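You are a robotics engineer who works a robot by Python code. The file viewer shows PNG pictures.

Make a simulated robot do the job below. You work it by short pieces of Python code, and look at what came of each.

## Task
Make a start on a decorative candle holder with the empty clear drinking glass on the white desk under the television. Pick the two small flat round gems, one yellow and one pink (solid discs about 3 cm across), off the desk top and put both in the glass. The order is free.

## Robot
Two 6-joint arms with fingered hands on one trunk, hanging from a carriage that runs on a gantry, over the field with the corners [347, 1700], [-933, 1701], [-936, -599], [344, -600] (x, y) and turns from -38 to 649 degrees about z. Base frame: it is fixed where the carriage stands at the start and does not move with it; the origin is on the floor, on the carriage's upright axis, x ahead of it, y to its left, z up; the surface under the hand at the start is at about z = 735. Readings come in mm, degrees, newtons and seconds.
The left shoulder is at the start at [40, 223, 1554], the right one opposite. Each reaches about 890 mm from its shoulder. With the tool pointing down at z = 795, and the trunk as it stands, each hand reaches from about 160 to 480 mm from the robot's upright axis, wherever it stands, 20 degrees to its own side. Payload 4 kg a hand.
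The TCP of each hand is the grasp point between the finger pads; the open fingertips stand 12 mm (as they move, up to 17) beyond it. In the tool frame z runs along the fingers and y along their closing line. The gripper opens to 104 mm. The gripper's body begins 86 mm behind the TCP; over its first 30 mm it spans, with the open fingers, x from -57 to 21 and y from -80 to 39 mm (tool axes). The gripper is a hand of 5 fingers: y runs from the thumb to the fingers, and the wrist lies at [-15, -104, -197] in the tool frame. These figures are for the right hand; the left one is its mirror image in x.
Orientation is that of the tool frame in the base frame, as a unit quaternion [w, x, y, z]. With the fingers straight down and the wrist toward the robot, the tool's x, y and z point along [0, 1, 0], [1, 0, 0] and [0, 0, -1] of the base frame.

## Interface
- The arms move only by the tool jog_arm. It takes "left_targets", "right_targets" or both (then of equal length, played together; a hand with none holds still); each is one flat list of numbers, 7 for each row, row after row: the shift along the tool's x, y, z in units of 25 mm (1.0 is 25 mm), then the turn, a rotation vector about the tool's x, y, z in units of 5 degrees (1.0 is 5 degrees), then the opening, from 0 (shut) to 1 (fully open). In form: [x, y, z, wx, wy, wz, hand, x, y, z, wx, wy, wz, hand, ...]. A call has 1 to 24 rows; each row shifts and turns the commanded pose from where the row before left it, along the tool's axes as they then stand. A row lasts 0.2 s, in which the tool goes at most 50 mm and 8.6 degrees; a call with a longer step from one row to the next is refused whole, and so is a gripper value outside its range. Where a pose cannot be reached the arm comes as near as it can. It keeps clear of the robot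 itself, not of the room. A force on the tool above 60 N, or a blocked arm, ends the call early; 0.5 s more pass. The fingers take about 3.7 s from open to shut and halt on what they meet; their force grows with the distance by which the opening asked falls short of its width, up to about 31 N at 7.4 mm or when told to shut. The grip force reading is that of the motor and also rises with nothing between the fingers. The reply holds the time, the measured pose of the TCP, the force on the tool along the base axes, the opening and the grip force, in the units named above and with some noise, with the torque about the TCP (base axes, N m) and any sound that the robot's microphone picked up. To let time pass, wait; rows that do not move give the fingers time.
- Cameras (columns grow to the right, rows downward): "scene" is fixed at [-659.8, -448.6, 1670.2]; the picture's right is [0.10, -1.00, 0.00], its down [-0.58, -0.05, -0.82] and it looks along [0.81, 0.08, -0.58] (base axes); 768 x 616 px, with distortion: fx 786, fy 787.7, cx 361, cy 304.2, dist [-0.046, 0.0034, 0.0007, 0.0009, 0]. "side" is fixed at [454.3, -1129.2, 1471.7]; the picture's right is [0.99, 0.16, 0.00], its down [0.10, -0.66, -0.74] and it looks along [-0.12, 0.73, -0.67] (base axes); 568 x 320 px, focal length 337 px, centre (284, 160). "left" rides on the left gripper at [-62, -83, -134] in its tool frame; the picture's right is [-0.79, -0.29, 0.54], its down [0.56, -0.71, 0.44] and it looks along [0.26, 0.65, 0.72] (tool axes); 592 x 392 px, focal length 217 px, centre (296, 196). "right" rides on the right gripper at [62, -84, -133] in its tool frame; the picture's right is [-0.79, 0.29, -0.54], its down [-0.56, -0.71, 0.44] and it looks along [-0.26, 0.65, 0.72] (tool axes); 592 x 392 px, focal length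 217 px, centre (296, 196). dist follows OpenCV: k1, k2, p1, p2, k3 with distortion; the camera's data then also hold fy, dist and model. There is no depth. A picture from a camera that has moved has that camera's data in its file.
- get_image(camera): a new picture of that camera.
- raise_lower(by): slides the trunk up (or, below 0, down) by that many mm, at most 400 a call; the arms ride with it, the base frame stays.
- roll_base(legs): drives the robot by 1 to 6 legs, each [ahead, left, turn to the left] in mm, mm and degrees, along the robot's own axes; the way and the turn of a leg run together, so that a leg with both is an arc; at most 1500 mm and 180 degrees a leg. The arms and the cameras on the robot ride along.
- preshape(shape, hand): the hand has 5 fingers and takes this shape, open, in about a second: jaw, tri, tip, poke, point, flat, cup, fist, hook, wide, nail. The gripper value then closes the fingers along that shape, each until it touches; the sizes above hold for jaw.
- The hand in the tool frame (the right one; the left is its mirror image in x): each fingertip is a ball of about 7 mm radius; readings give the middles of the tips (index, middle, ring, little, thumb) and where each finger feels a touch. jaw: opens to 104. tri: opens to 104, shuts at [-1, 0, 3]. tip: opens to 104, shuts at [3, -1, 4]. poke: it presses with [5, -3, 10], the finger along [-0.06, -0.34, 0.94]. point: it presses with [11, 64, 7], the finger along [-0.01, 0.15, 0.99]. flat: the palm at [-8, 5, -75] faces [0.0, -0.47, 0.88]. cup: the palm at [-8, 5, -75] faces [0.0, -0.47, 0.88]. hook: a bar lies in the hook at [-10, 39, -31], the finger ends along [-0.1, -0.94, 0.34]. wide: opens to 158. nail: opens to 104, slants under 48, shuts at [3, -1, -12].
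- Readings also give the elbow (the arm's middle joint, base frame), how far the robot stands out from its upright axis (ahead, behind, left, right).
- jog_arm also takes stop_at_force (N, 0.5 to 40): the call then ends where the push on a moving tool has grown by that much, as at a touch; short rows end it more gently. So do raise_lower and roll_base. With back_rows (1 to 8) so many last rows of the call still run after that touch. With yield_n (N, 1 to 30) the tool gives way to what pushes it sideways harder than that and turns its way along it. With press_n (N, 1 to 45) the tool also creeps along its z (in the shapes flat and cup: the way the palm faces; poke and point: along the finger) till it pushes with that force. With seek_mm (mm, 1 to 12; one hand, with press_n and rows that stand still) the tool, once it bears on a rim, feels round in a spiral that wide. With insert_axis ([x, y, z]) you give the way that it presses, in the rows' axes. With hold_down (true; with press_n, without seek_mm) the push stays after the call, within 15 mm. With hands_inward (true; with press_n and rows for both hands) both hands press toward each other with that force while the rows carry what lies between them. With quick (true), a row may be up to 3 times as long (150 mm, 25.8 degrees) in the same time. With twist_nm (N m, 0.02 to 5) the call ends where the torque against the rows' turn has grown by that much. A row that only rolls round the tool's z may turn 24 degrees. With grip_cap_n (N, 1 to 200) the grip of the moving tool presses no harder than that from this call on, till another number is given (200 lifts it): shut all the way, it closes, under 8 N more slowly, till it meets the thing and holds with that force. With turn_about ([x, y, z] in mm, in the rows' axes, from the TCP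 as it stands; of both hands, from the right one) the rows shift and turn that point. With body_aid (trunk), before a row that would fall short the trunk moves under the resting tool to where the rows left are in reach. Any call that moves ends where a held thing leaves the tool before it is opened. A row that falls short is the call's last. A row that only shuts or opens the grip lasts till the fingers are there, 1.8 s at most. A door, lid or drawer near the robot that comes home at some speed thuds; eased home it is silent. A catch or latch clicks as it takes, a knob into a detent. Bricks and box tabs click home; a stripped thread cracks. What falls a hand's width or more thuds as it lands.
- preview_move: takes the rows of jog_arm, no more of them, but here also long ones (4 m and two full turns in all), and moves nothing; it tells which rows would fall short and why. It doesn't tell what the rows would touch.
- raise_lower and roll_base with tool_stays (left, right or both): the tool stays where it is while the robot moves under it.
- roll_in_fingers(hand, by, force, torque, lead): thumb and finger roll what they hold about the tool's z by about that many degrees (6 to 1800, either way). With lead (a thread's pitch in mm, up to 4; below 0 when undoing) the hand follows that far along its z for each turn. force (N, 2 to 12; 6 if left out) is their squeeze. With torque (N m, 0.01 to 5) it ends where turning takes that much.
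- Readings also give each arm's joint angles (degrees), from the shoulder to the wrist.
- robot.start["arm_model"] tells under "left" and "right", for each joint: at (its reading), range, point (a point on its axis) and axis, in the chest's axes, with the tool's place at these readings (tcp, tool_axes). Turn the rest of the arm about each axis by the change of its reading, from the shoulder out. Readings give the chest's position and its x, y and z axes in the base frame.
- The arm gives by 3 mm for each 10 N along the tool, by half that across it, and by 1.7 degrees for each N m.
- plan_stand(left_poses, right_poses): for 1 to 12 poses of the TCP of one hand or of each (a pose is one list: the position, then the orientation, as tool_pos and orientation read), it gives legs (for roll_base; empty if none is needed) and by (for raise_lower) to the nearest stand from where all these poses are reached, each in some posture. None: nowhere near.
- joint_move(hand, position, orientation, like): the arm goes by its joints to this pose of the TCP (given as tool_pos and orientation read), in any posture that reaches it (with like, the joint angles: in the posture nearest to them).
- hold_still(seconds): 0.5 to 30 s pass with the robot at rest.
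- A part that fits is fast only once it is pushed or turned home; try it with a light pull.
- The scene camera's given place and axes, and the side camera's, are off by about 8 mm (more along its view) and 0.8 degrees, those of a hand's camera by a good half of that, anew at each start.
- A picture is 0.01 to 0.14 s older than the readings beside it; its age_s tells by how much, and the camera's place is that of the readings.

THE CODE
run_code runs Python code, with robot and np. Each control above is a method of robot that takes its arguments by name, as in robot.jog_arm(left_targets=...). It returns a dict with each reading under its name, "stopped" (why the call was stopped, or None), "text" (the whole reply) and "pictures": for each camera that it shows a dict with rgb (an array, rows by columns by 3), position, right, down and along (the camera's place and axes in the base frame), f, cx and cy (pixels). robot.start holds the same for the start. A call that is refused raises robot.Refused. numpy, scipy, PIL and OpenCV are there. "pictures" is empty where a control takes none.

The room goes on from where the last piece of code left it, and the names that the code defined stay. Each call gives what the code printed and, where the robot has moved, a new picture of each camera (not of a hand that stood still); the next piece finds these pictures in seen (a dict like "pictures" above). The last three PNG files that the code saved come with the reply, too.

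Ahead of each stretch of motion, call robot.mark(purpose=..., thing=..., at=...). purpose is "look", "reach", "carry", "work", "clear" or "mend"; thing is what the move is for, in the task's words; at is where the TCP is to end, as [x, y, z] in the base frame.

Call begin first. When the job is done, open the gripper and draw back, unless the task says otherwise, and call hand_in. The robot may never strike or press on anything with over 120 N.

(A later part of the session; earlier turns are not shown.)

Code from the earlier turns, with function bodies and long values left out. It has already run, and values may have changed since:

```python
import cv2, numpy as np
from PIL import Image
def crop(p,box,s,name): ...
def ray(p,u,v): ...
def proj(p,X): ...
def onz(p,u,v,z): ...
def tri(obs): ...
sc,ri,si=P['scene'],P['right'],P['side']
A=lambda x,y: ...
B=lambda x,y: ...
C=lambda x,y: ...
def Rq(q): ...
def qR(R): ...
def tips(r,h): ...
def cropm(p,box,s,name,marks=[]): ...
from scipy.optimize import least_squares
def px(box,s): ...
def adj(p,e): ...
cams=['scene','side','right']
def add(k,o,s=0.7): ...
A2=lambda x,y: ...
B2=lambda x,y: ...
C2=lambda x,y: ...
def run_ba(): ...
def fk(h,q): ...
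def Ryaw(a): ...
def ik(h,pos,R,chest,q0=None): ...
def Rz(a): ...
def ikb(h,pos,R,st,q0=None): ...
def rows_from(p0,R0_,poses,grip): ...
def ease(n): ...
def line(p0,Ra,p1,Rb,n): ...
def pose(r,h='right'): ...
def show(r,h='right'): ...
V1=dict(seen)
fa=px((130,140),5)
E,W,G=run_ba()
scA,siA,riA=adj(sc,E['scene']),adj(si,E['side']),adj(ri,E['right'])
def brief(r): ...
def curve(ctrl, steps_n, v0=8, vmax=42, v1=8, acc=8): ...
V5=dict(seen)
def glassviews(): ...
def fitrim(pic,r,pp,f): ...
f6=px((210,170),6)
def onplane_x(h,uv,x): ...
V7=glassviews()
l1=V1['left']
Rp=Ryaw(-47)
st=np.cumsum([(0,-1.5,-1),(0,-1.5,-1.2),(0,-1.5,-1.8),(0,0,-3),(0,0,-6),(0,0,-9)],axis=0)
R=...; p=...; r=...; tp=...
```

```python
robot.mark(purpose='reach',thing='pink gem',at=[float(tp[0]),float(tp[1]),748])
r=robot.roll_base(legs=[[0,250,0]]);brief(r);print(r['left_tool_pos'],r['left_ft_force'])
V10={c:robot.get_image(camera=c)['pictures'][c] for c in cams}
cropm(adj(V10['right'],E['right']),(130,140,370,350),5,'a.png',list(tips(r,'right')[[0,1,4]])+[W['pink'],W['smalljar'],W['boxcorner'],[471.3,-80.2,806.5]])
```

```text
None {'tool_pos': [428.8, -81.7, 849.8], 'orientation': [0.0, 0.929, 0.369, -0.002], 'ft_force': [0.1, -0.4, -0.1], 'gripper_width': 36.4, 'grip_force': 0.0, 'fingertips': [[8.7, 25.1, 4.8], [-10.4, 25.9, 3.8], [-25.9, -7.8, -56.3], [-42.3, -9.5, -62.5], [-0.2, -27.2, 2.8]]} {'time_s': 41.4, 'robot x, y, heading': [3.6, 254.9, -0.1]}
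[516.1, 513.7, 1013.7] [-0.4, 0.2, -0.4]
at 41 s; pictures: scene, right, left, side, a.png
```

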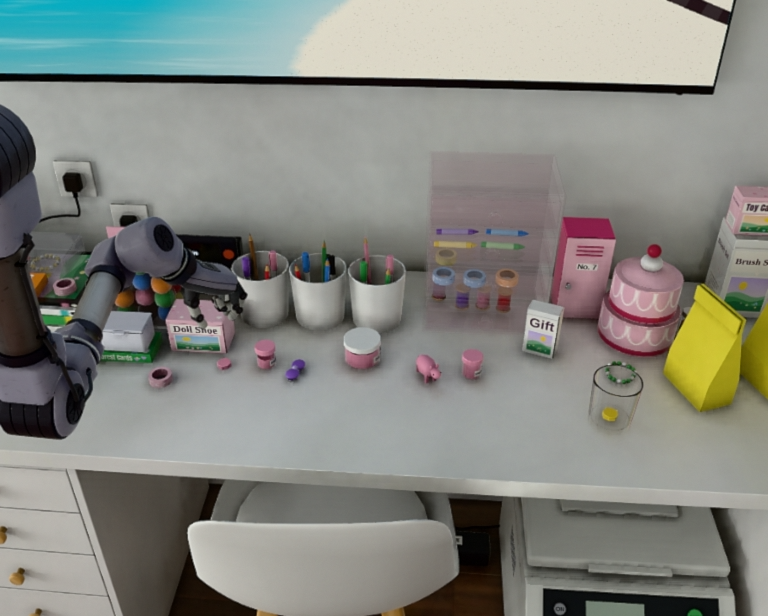

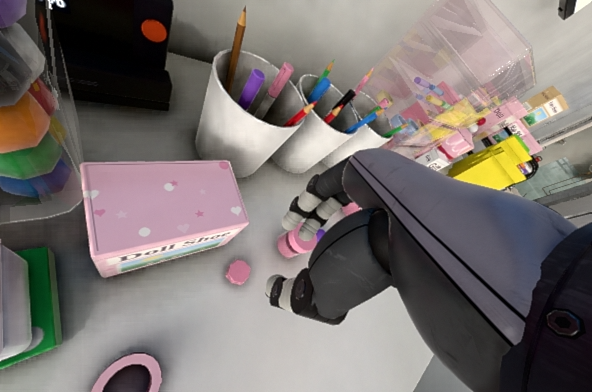

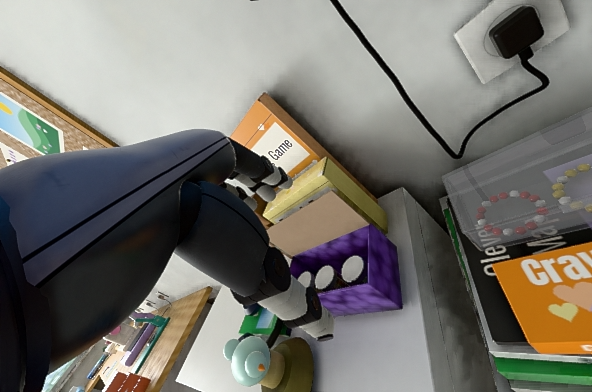

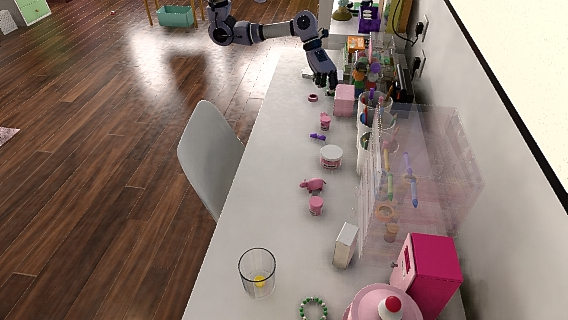

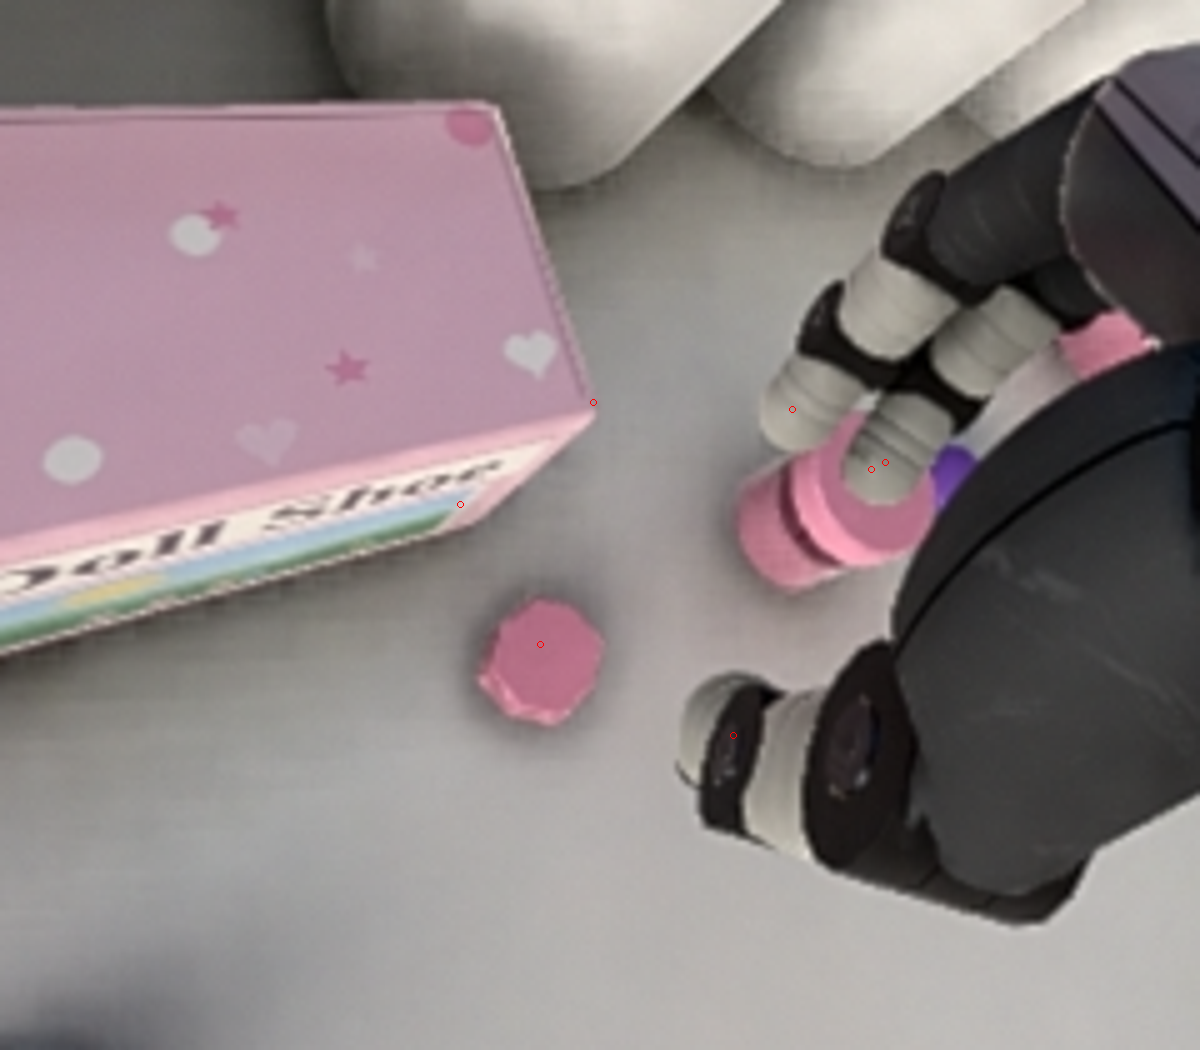

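```python
h=adj(V10['right'],E['right']);rV10=r
def gemfit(pic,u,v,z,w=22):
    h=adj(pic,E['right']);s=6
    im=cv2.resize(pic['rgb'][v-w:v+w,u-w:u+w],None,fx=s,fy=s,interpolation=cv2.INTER_CUBIC).astype(int)
    m=((im[...,0]-im[...,1])>35).astype(np.uint8)
    n_,lab=cv2.connectedComponents(m);m=(lab==lab[w*s,w*s]).astype(np.uint8)
    c=max(cv2.findContours(m,cv2.RETR_EXTERNAL,cv2.CHAIN_APPROX_NONE)[0],key=len)[::5,0]
    c=(c+.5)/s-.5+[u-w,v-w]
    def res(x):
        a=np.radians(x[3]+45*np.arange(8));vs=[proj(h,[x[0]+x[2]*np.cos(t),x[1]+x[2]*np.sin(t),zz]) for t in a for zz in(z,z+x[4])]
        hull=cv2.convexHull(np.array(vs,np.float32))
        return [cv2.pointPolygonTest(hull,(float(a),float(b)),True) for a,b in c]
    X=onz(h,u,v,z+4)
    best=min((least_squares(lambda d:res(np.array([X[0],X[1],13,a0,8])+d-100),np.full(5,100.),diff_step=1e-3) for a0 in(0,15,30)),key=lambda o:o.cost)
    outs=[(least_squares(lambda d:res(np.array([X[0],X[1],13,a0,8])+d-100),np.full(5,100.),diff_step=1e-3),a0) for a0 in(0,15,30)]
    o,a0=min(outs,key=lambda t:t[0].cost);return np.array([X[0],X[1],13,a0,8])+o.x-100,o.cost
print('pink x,y,r,vertex angle,thickness',gemfit(V10['right'],238,272,735.5))
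gp=gemfit(V10['right'],238,272,735.5)[0]
bx=onz(h,*fa(597,415),806.5);bx2=onz(h,*fa(498,103),806.5);bx0=onz(h,*fa(470,525),735.5);jr=onz(h,*fa(874,482),779)
print(bx,bx2,bx0,jr,onz(h,*fa(793,530),736))
for yw in(-40,-47,-54):
    Rp=Ryaw(yw);t=np.array([gp[0],gp[1],748])-Rp@[-1,0,0];print(yw,Rp.T@(bx-t),Rp.T@(jr-t))
cropm(h,(215,250,265,295),20,'a.png')
cropm(sc,(210,352,240,376),30,'b.png')
cropm(sc,(371,367,401,391),30,'c.png')
```

```text
pink x,y,r,vertex angle,thickness (array([432.8, -83.4,  13.2,  -4.6,   6.7]), np.float64(4.8890436731559666))
[468.7 -80.  806.5] [537.8 -81.8 806.5] [467.9 -77.8 735.5] [ 442.9 -160.5  779. ] [ 441.8 -163.1  736. ]
-40 [ 24.6  25.3 -58.5] [-53.6  57.3 -31. ]
-47 [ 27.5  22.  -58.5] [-46.2  63.3 -31. ]
-54 [ 30.   18.4 -58.5] [-38.2  68.3 -31. ]
at 41 s; pictures: a.png, b.png, c.png
```

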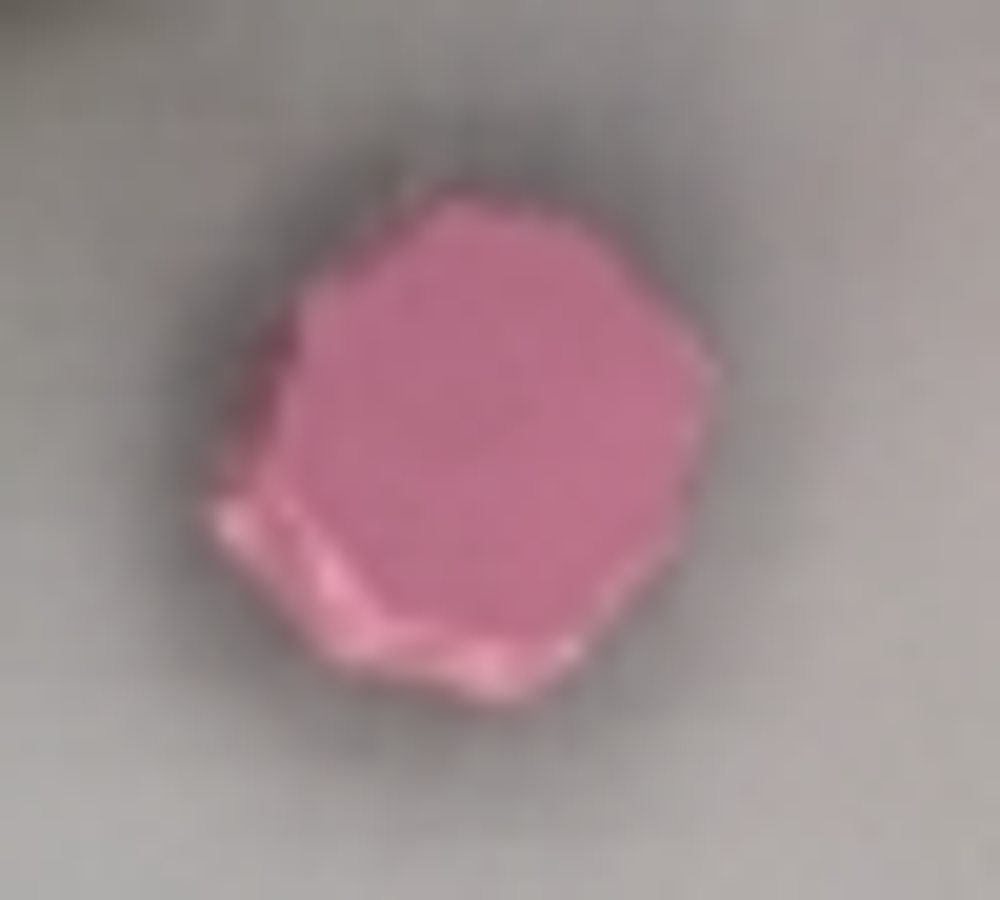

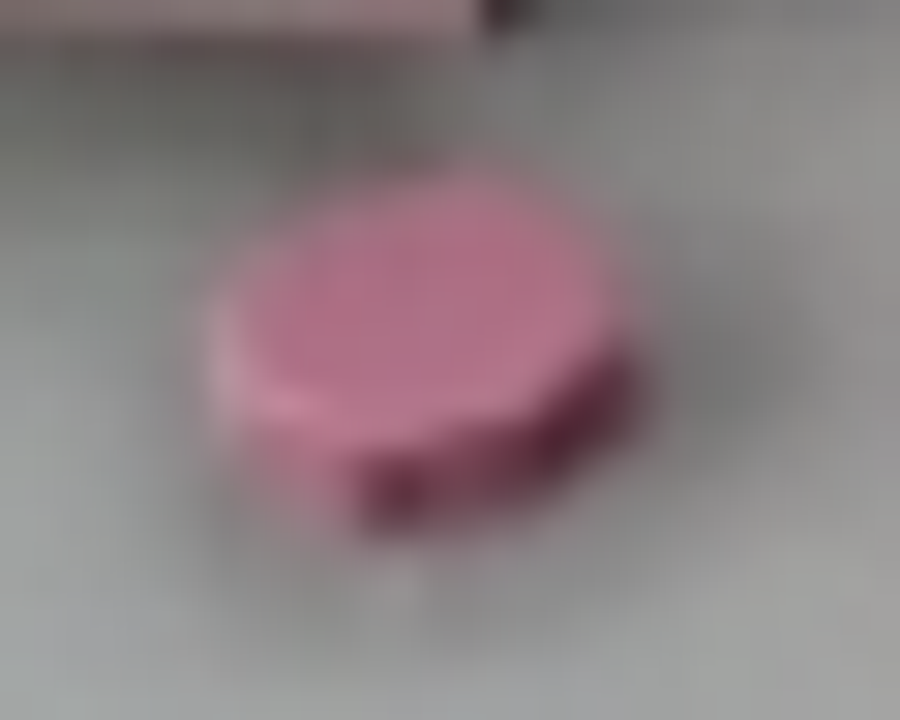

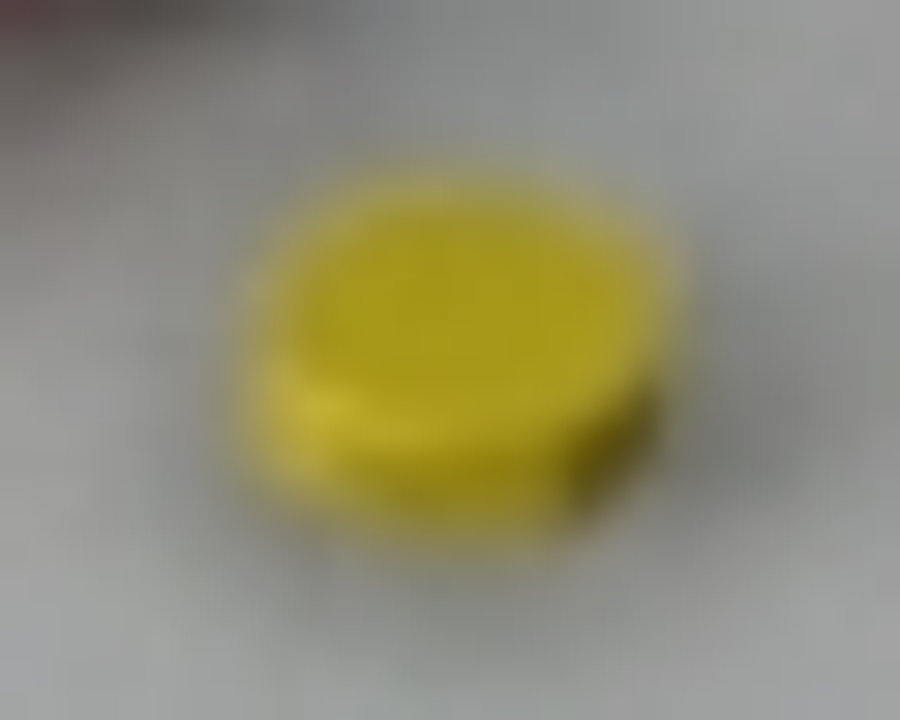

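```python
Rp=Ryaw(-47);tp=np.array([gp[0],gp[1],772])-Rp@[-1,0,0]
p,R=pose(r);OP=37/104
pp=curve([p,[tp[0],tp[1],830],[tp[0],tp[1],820],tp],6,v0=10,acc=4,vmax=16,v1=10)
rows=rows_from(p,R,[(a,Rp) for a in pp],OP)
pv=robot.preview_move(right_targets=rows+[0,0,1,0,0,0,OP])['text'];print(pv)
if pv.startswith('every row'):
    r=robot.jog_arm(right_targets=rows,stop_at_force=2.5);brief(r)
V11={c:robot.get_image(camera=c)['pictures'][c] for c in cams}
h=adj(V11['right'],E['right']);u,v=proj(h,[gp[0],gp[1],740]).round().astype(int)
gp2=gemfit(V11['right'],u,v,735.5,26);print(gp2)
p,R=pose(r);print(R.T@(np.array([*gp2[0][:2],735.5])-p))
cropm(h,(190,140,370,340),6,'a.png',list(tips(r,'right')[[0,1,4]])+[[gp[0],gp[1],743],bx,bx0,jr])
cropm(adj(V11['scene'],E['scene']),(165,285,295,390),8,'b.png')
cropm(adj(V11['side'],E['side']),(290,60,370,140),11,'c.png')
```

```text
steps [ 9.8 13.7 15.6 15.6 13.7  9.8]
every row is in reach
right fingertips at the last pose, as now bent (base frame): [[458.0, -96.0, 743.0], [445.0, -109.0, 743.0], [410.0, -95.0, 803.0], [397.0, -104.0, 809.0], [416.0, -63.0, 744.0]]
None {'tool_pos': [434.8, -82.3, 773.0], 'orientation': [0.0, 0.93, 0.366, -0.001], 'ft_force': [0.6, 0.5, -0.5], 'gripper_width': 36.4, 'grip_force': 0.0, 'fingertips': [[8.7, 25.1, 4.8], [-10.4, 25.9, 3.8], [-25.9, -7.8, -56.3], [-42.3, -9.5, -62.5], [-0.2, -27.2, 2.8]]} {'time_s': 44.9, "right joints allow a turn about the tool's z of": [120.0, -190.0], 'robot x, y, heading': [3.6, 255.4, -0.1]}
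(array([433.3, -83.3,  12.1,  -3.1,  10. ]), np.float64(10.544218357338433))
[-1.7 -0.3 37.5]
at 45 s; pictures: scene, right, side, a.png, b.png, c.png
```

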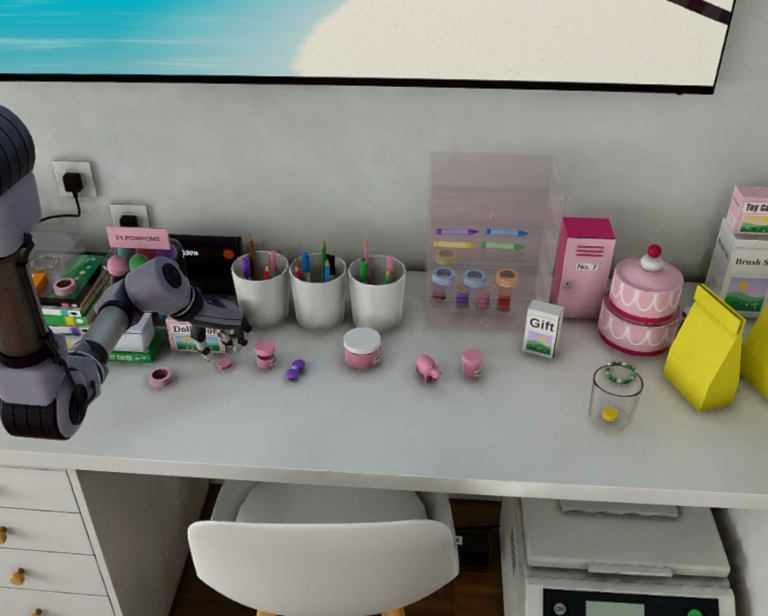

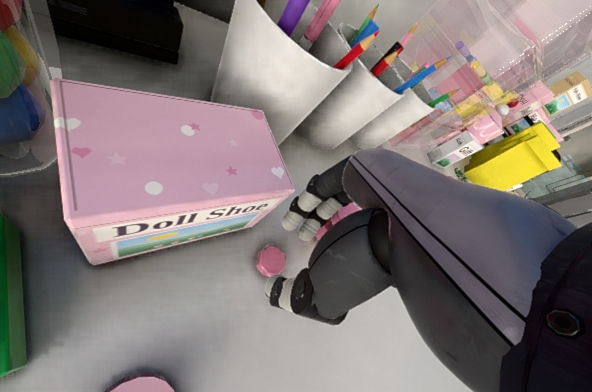

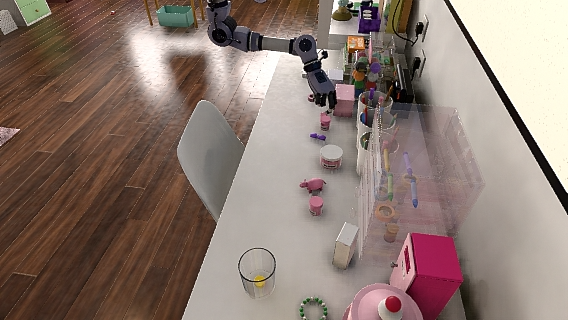

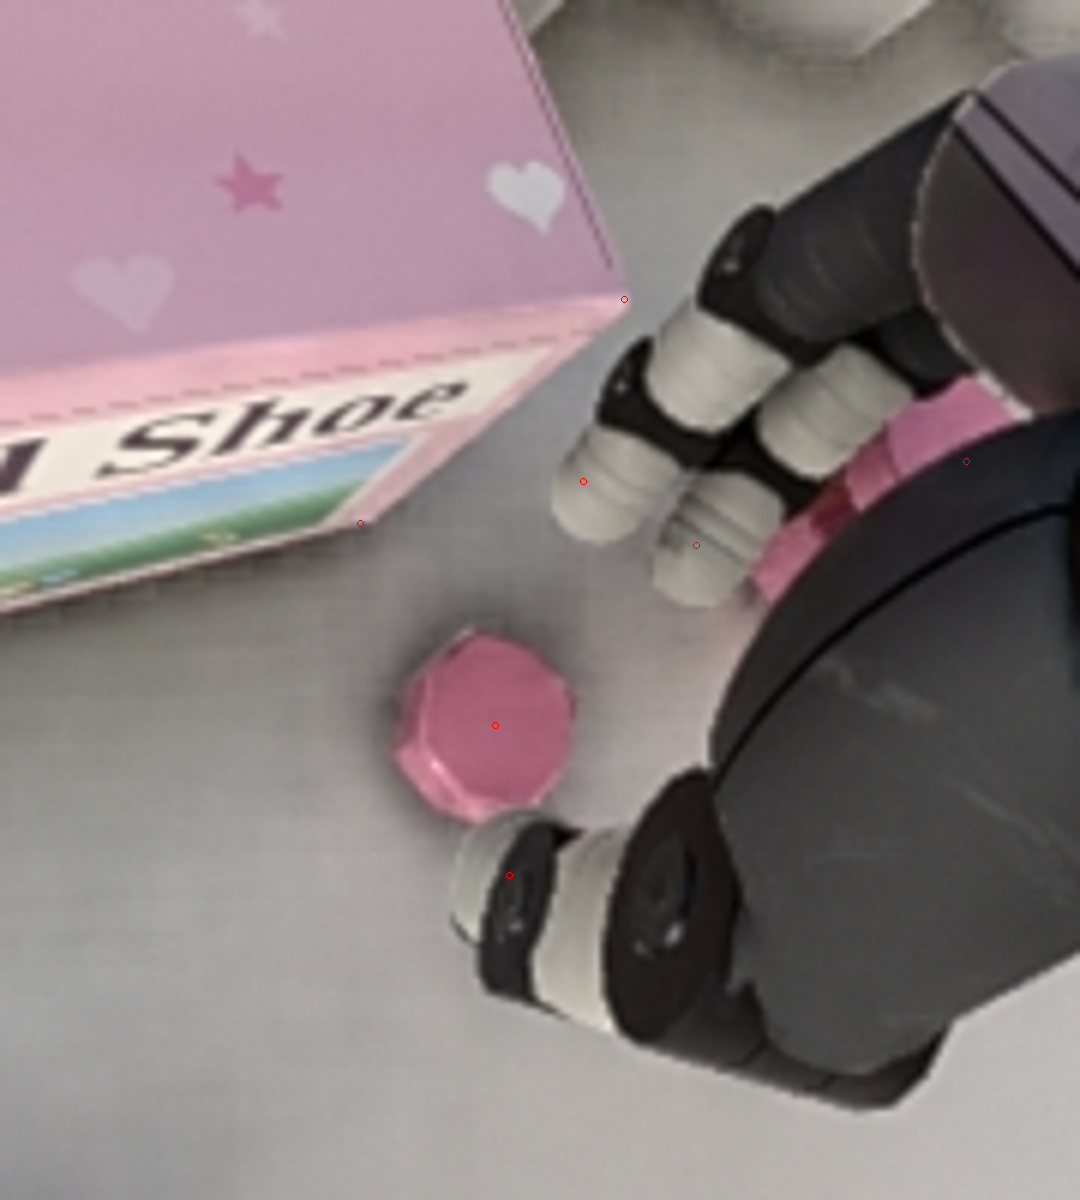

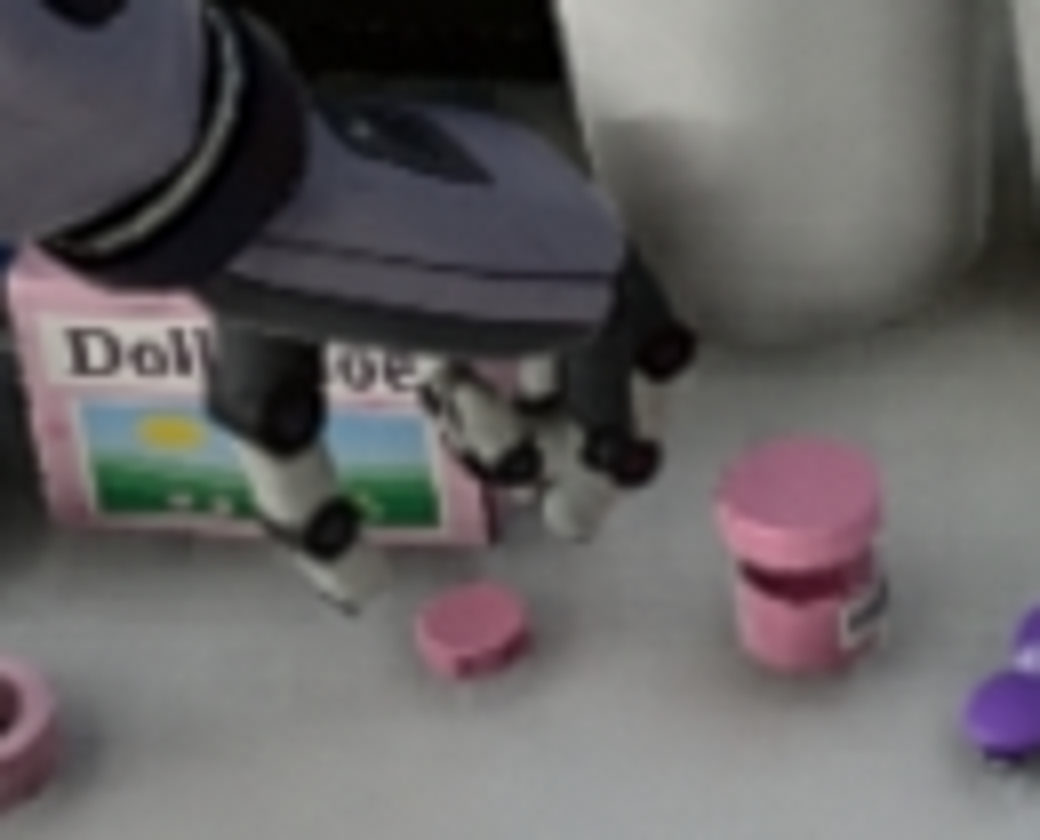

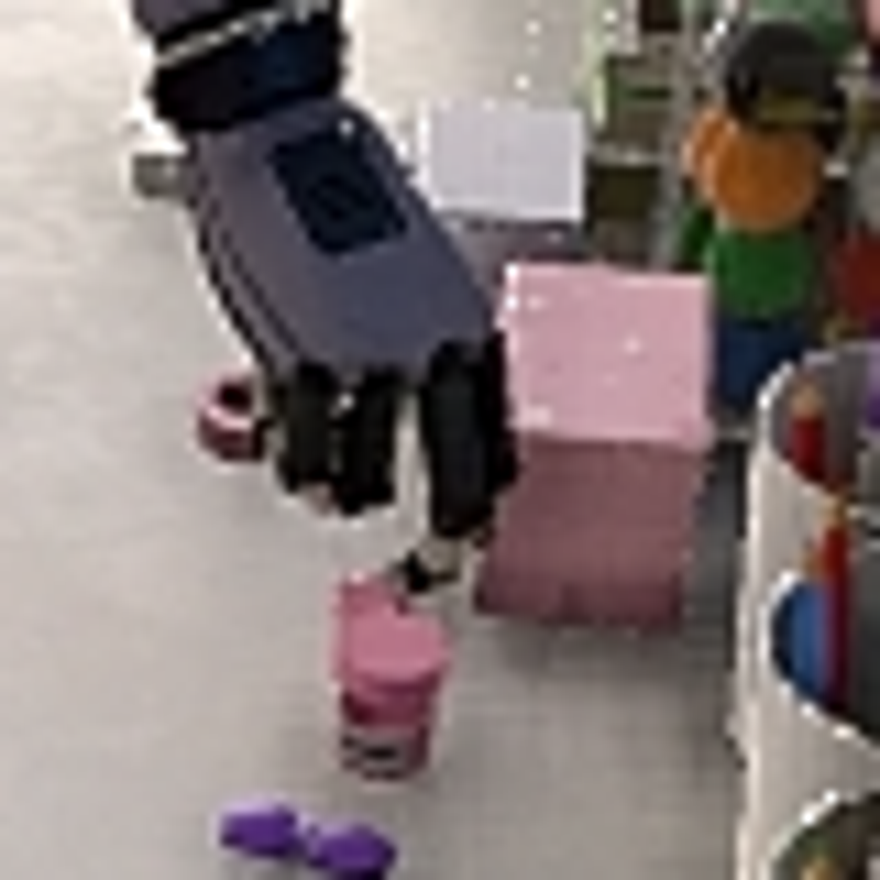

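```python
rows=[]
for dx,dy,dz in[(-.4,0,9),(-.3,0,9),(0,0,5.5)]: rows+=[dx/25,dy/25,dz/25,0,0,0,OP]
r=robot.jog_arm(right_targets=rows,stop_at_force=2.5);brief(r)
if r['right_tool_pos'][2]<753:
    r=robot.jog_arm(right_targets=[0,0,0,0,0,0,OP]*5,press_n=3.5);brief(r)
    if r['right_ft_force'][2]>1.8:
        r=robot.jog_arm(right_targets=[0,0,0,0,0,0,0]*2,press_n=3.5,grip_cap_n=4);brief(r)
V12={c:robot.get_image(camera=c)['pictures'][c] for c in cams}
Image.fromarray(np.hstack([V5['right']['rgb'][200:310,250:340],V12['right']['rgb'][200:310,250:340]])).resize((1440,880),Image.BICUBIC).save('a.png')
```

```text
None {'tool_pos': [434.8, -83.1, 749.1], 'orientation': [0.0, 0.93, 0.366, 0.0], 'ft_force': [0.3, 0.6, -0.5], 'gripper_width': 36.4, 'grip_force': 0.1, 'fingertips': [[8.7, 25.1, 4.8], [-10.4, 25.9, 3.8], [-25.9, -7.8, -56.3], [-42.3, -9.5, -62.5], [-0.2, -27.2, 2.8]]} {'time_s': 46.1, "right joints allow a turn about the tool's z of": [120.0, -210.0], 'robot x, y, heading': [3.6, 255.4, -0.1]}
None {'tool_pos': [436.8, -82.8, 747.1], 'orientation': [0.0, 0.93, 0.366, 0.0], 'ft_force': [-1.1, 0.8, 3.4], 'mean force': [-0.37, 0.09, 2.32], 'gripper_width': 38.2, 'grip_force': 0.0, 'fingertips': [[8.7, 25.1, 4.8], [-10.4, 25.9, 3.8], [-25.9, -7.8, -56.3], [-42.3, -9.5, -62.5], [-0.2, -27.2, 2.8]], 'touch': [[12.0, 26.0, 12.1], None, None, None, [3.1, -30.5, 11.5]]} {'time_s': 47.5, "right joints allow a turn about the tool's z of": [120.0, -210.0], 'robot x, y, heading': [3.6, 255.4, -0.1]}
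None {'tool_pos': [437.2, -82.5, 747.4], 'orientation': [0.0, 0.93, 0.366, 0.0], 'ft_force': [-0.3, 0.5, 6.1], 'mean force': [-0.49, 0.77, 3.3], 'gripper_width': 18.1, 'grip_force': 4.1, 'fingertips': [[6.7, 14.0, 3.8], [-9.8, 12.2, 3.7], [-26.0, -7.8, -61.7], [-41.6, -10.4, -65.8], [-1.4, -20.6, 3.4]], 'touch': [[5.9, 8.5, 3.8], [-6.6, 6.9, 3.6], None, None, [2.6, -19.5, 8.9]]} {'time_s': 49.6, "right joints allow a turn about the tool's z of": [120.0, -210.0], 'robot x, y, heading': [3.6, 255.4, -0.1]}
at 50 s; pictures: scene, right, side, a.png
```

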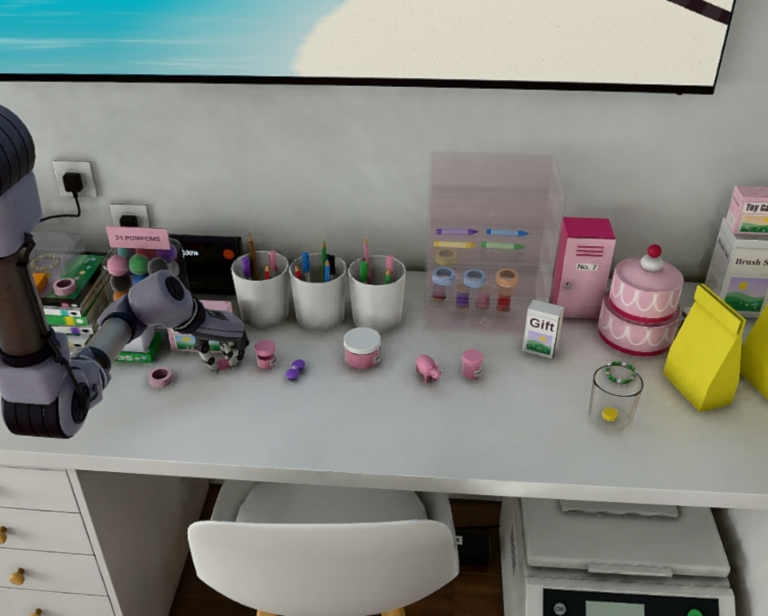

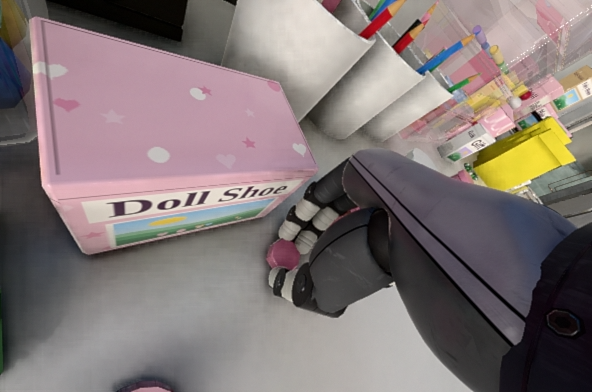

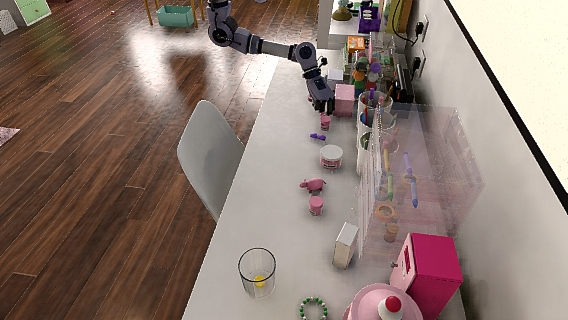

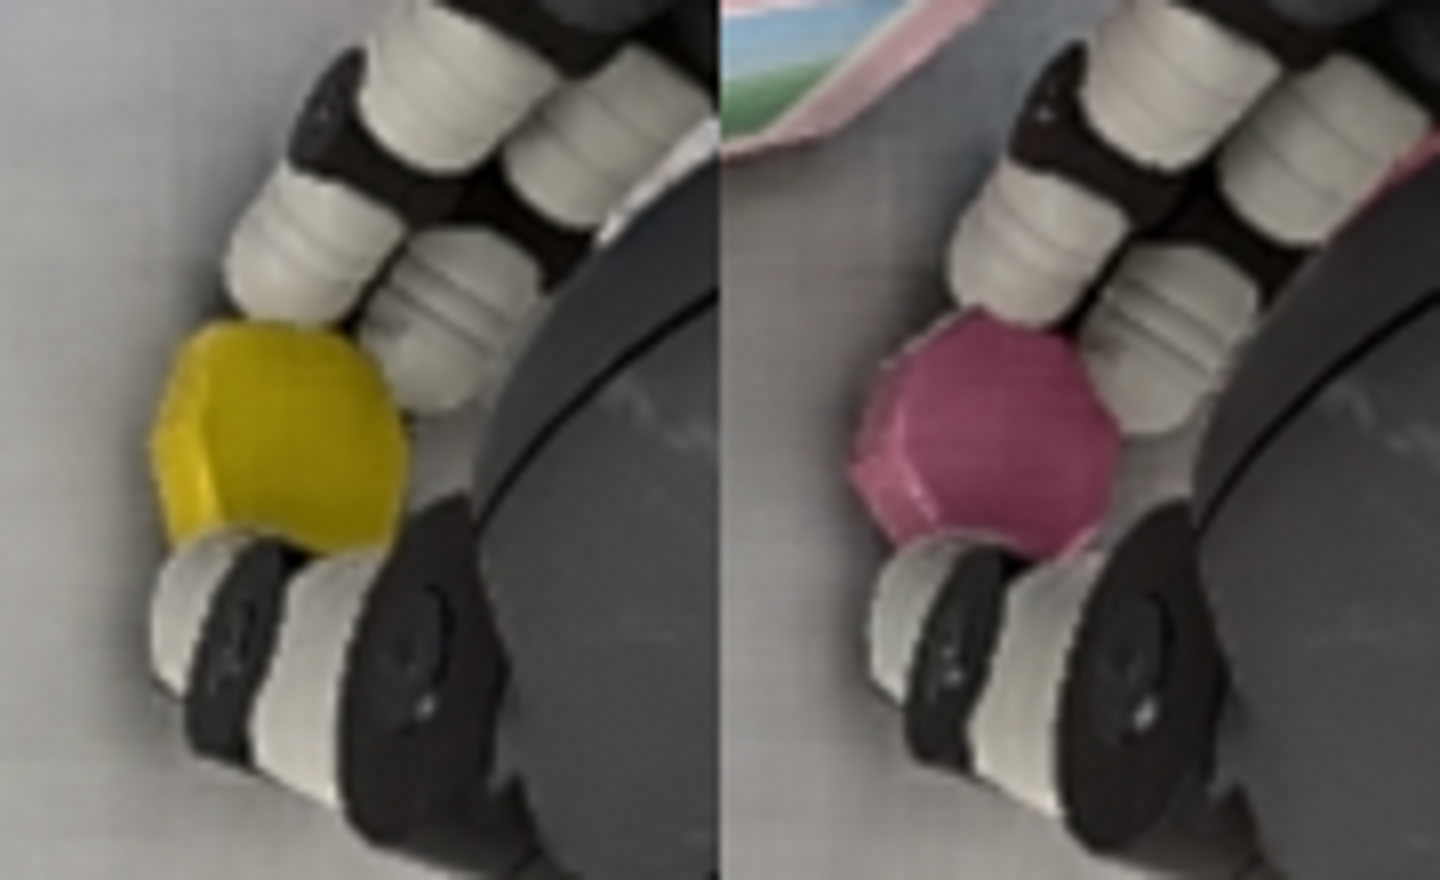

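```python
p,R=pose(r)
robot.mark(purpose='carry',thing='pink gem',at=[335,-772,832])
up=[p+[-1,0,8],p+[-3,0,16]]
pp=up+curve([up[-1],up[-1]+[-6,0,25],up[-1]+[-65,-15,32],[350,-180,795]],9,v0=8,acc=5,vmax=22)
rows=rows_from(p,R,[(a,R) for a in pp],0)
pv=robot.preview_move(right_targets=rows)['text'];print(pv)
if pv.startswith('every row'):
    r=robot.jog_arm(right_targets=rows);brief(r)
g=robot.get_image(camera='right')['pictures']['right']
Image.fromarray(np.hstack([V12['right']['rgb'][200:310,250:340],g['rgb'][200:310,250:340]])).resize((1440,880),Image.BICUBIC).save('a.png')
```

```text
steps [ 8.1 13.2 18.2 22.3 22.3 22.3 18.2 13.2  8.1]
every row is in reach
right fingertips at the last pose, as now bent (base frame): [[363.0, -187.0, 789.0], [348.0, -196.0, 790.0], [324.0, -193.0, 854.0], [310.0, -202.0, 859.0], [332.0, -166.0, 790.0]]
None {'tool_pos': [348.2, -182.4, 794.4], 'orientation': [0.0, 0.93, 0.366, 0.0], 'ft_force': [0.7, 0.2, 0.1], 'gripper_width': 17.2, 'grip_force': 4.1, 'fingertips': [[6.7, 14.0, 3.8], [-10.2, 13.8, 4.1], [-26.9, -5.8, -62.2], [-42.0, -9.1, -66.6], [-0.8, -20.0, 3.3]], 'touch': [[5.7, 10.7, 4.2], [-7.9, 7.7, 4.6], None, None, [0.5, -14.2, 3.7]]} {'time_s': 52.1, "right joints allow a turn about the tool's z of": [90.0, -170.0], 'robot x, y, heading': [3.6, 255.4, -0.1]}
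at 52 s; pictures: scene, right, side, a.png
```

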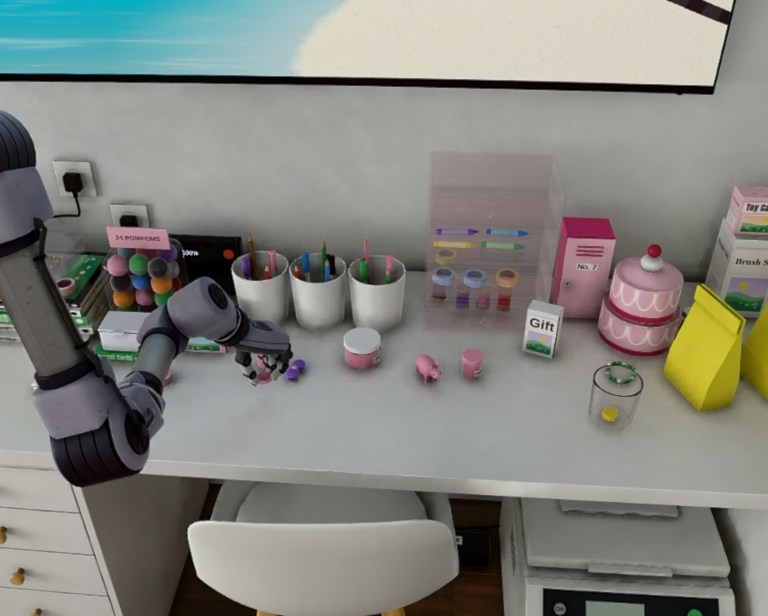

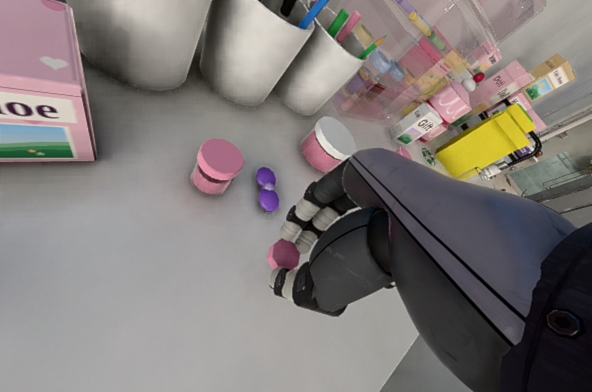

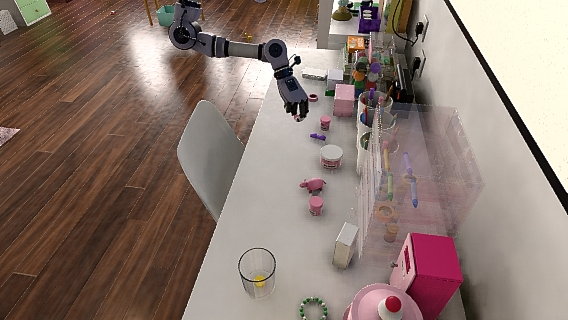

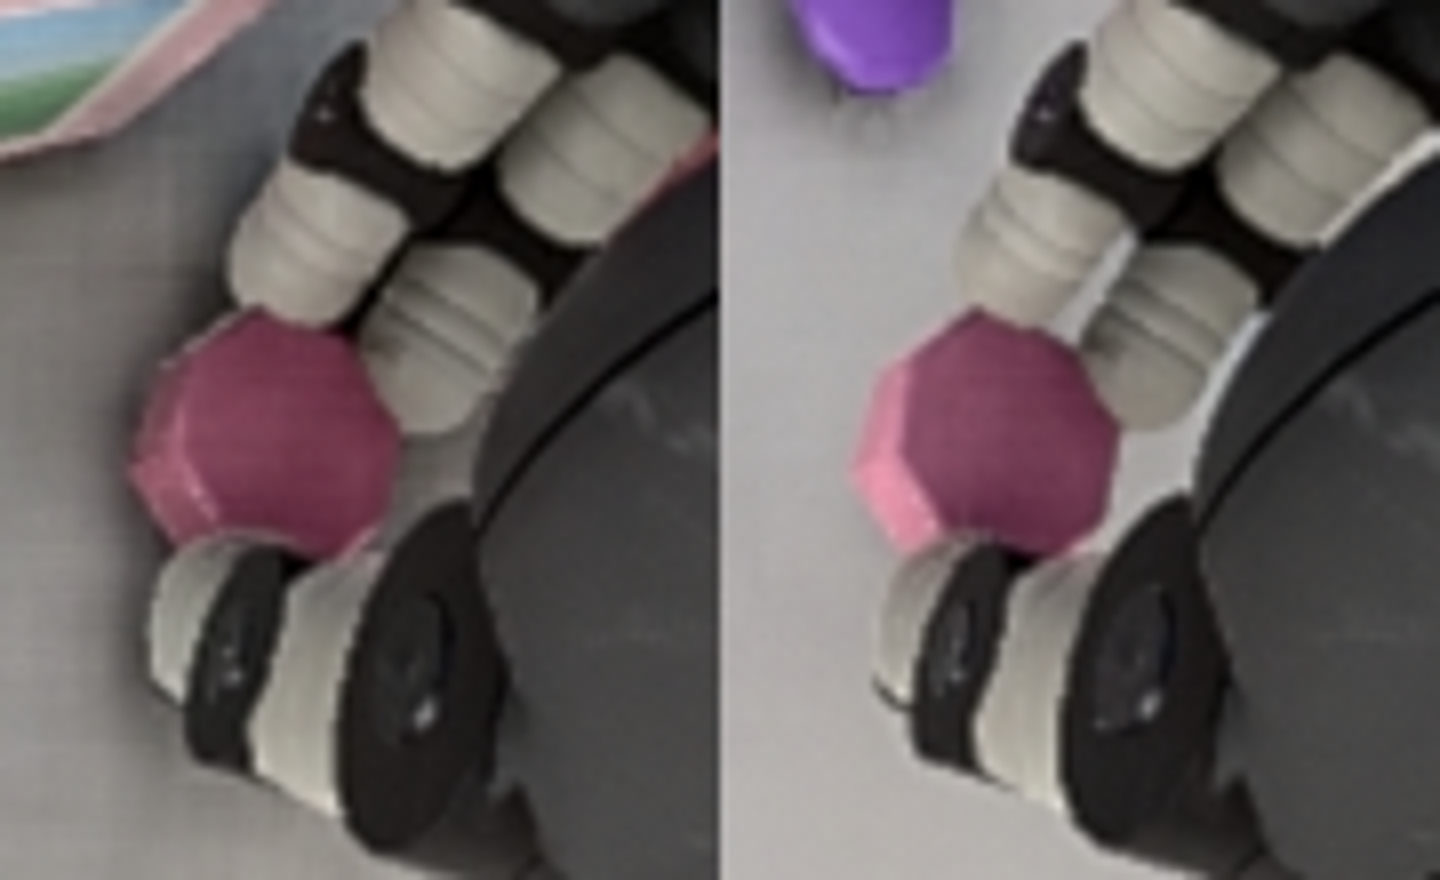

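```python
Rg=Ryaw(-46);tg=np.array([334.5,-774.2,0])-Rg@np.array([-2,2.5,0]);tg[2]=851
robot.mark(purpose='carry',thing='pink gem',at=[float(tg[0]),float(tg[1]),831])
r=robot.roll_base(legs=[[0,-255,0]]);brief(r)
if r['stopped'] is None and r['right_gripper_width']>14:
    p,R=pose(r)
    pp=curve([p,p+[-8,-100,0],p+[-12,-180,95],tg+[0,45,28],tg],15,v0=10,acc=7,vmax=33,v1=7);print(np.array(pp))
    rows=rows_from(p,R,list(zip(pp,[b for a,b in line(p,R,tg,Rg,15)])),0)
    pv=robot.preview_move(right_targets=rows)['text'];print(pv)
    if pv.startswith('every row'):
        r=robot.jog_arm(right_targets=rows);brief(r)
V13=glassviews()
```

```text
None {'tool_pos': [348.6, -436.6, 794.1], 'orientation': [0.001, 0.93, 0.366, -0.001], 'ft_force': [0.7, 0.0, 0.5], 'gripper_width': 17.2, 'grip_force': 4.1, 'fingertips': [[6.7, 14.0, 3.8], [-10.2, 13.8, 4.1], [-26.9, -5.8, -62.2], [-42.0, -9.1, -66.6], [-0.8, -20.0, 3.3]], 'touch': [[6.6, 9.8, 3.5], [-7.5, 7.9, 3.8], None, None, [0.1, -14.4, 3.3]]} {'time_s': 54.2, 'robot x, y, heading': [0.1, -0.4, 0.0]}
steps [ 9.1 15.5 21.9 28.3 30.1 30.1 30.1 30.1 30.1 30.1 30.1 25.6 19.2 12.8
  6.4]
[[ 347.9 -445.7  794.4]
 [ 346.7 -461.1  796.1]
 [ 345.1 -482.4  800.8]
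 [ 343.3 -509.3  809.5]
 [ 341.6 -537.2  820.7]
 [ 340.1 -564.9  832.5]
 [ 338.8 -592.8  844. ]
 [ 337.6 -621.1  854.1]
 [ 336.6 -650.2  862.1]
 [ 335.7 -679.9  867. ]
 [ 335.  -710.   867.8]
 [ 334.5 -735.3  864.6]
 [ 334.3 -753.8  859.3]
 [ 334.2 -765.5  854.2]
 [ 334.2 -771.   851. ]]
every row is in reach
right fingertips at the last pose, as now bent (base frame): [[350.0, -775.0, 846.0], [337.0, -786.0, 846.0], [311.0, -784.0, 912.0], [298.0, -792.0, 917.0], [320.0, -756.0, 847.0]]
None {'tool_pos': [336.3, -770.9, 850.2], 'orientation': [0.001, 0.926, 0.377, 0.001], 'ft_force': [-0.5, -0.2, 0.1], 'gripper_width': 17.2, 'grip_force': 4.2, 'fingertips': [[6.7, 14.0, 3.8], [-10.2, 13.8, 4.1], [-26.9, -5.8, -62.2], [-42.0, -9.1, -66.6], [-0.8, -20.0, 3.3]], 'touch': [[6.8, 10.0, 4.0], [-8.2, 8.0, 4.0], None, None, [-0.2, -13.8, 2.9]]} {'time_s': 57.7, "right joints allow a turn about the tool's z of": [90.0, -10.0], 'robot x, y, heading': [1.3, -5.8, 0.2]}
at 58 s; pictures: scene, right, left, side, a.png, b.png, c.png
```

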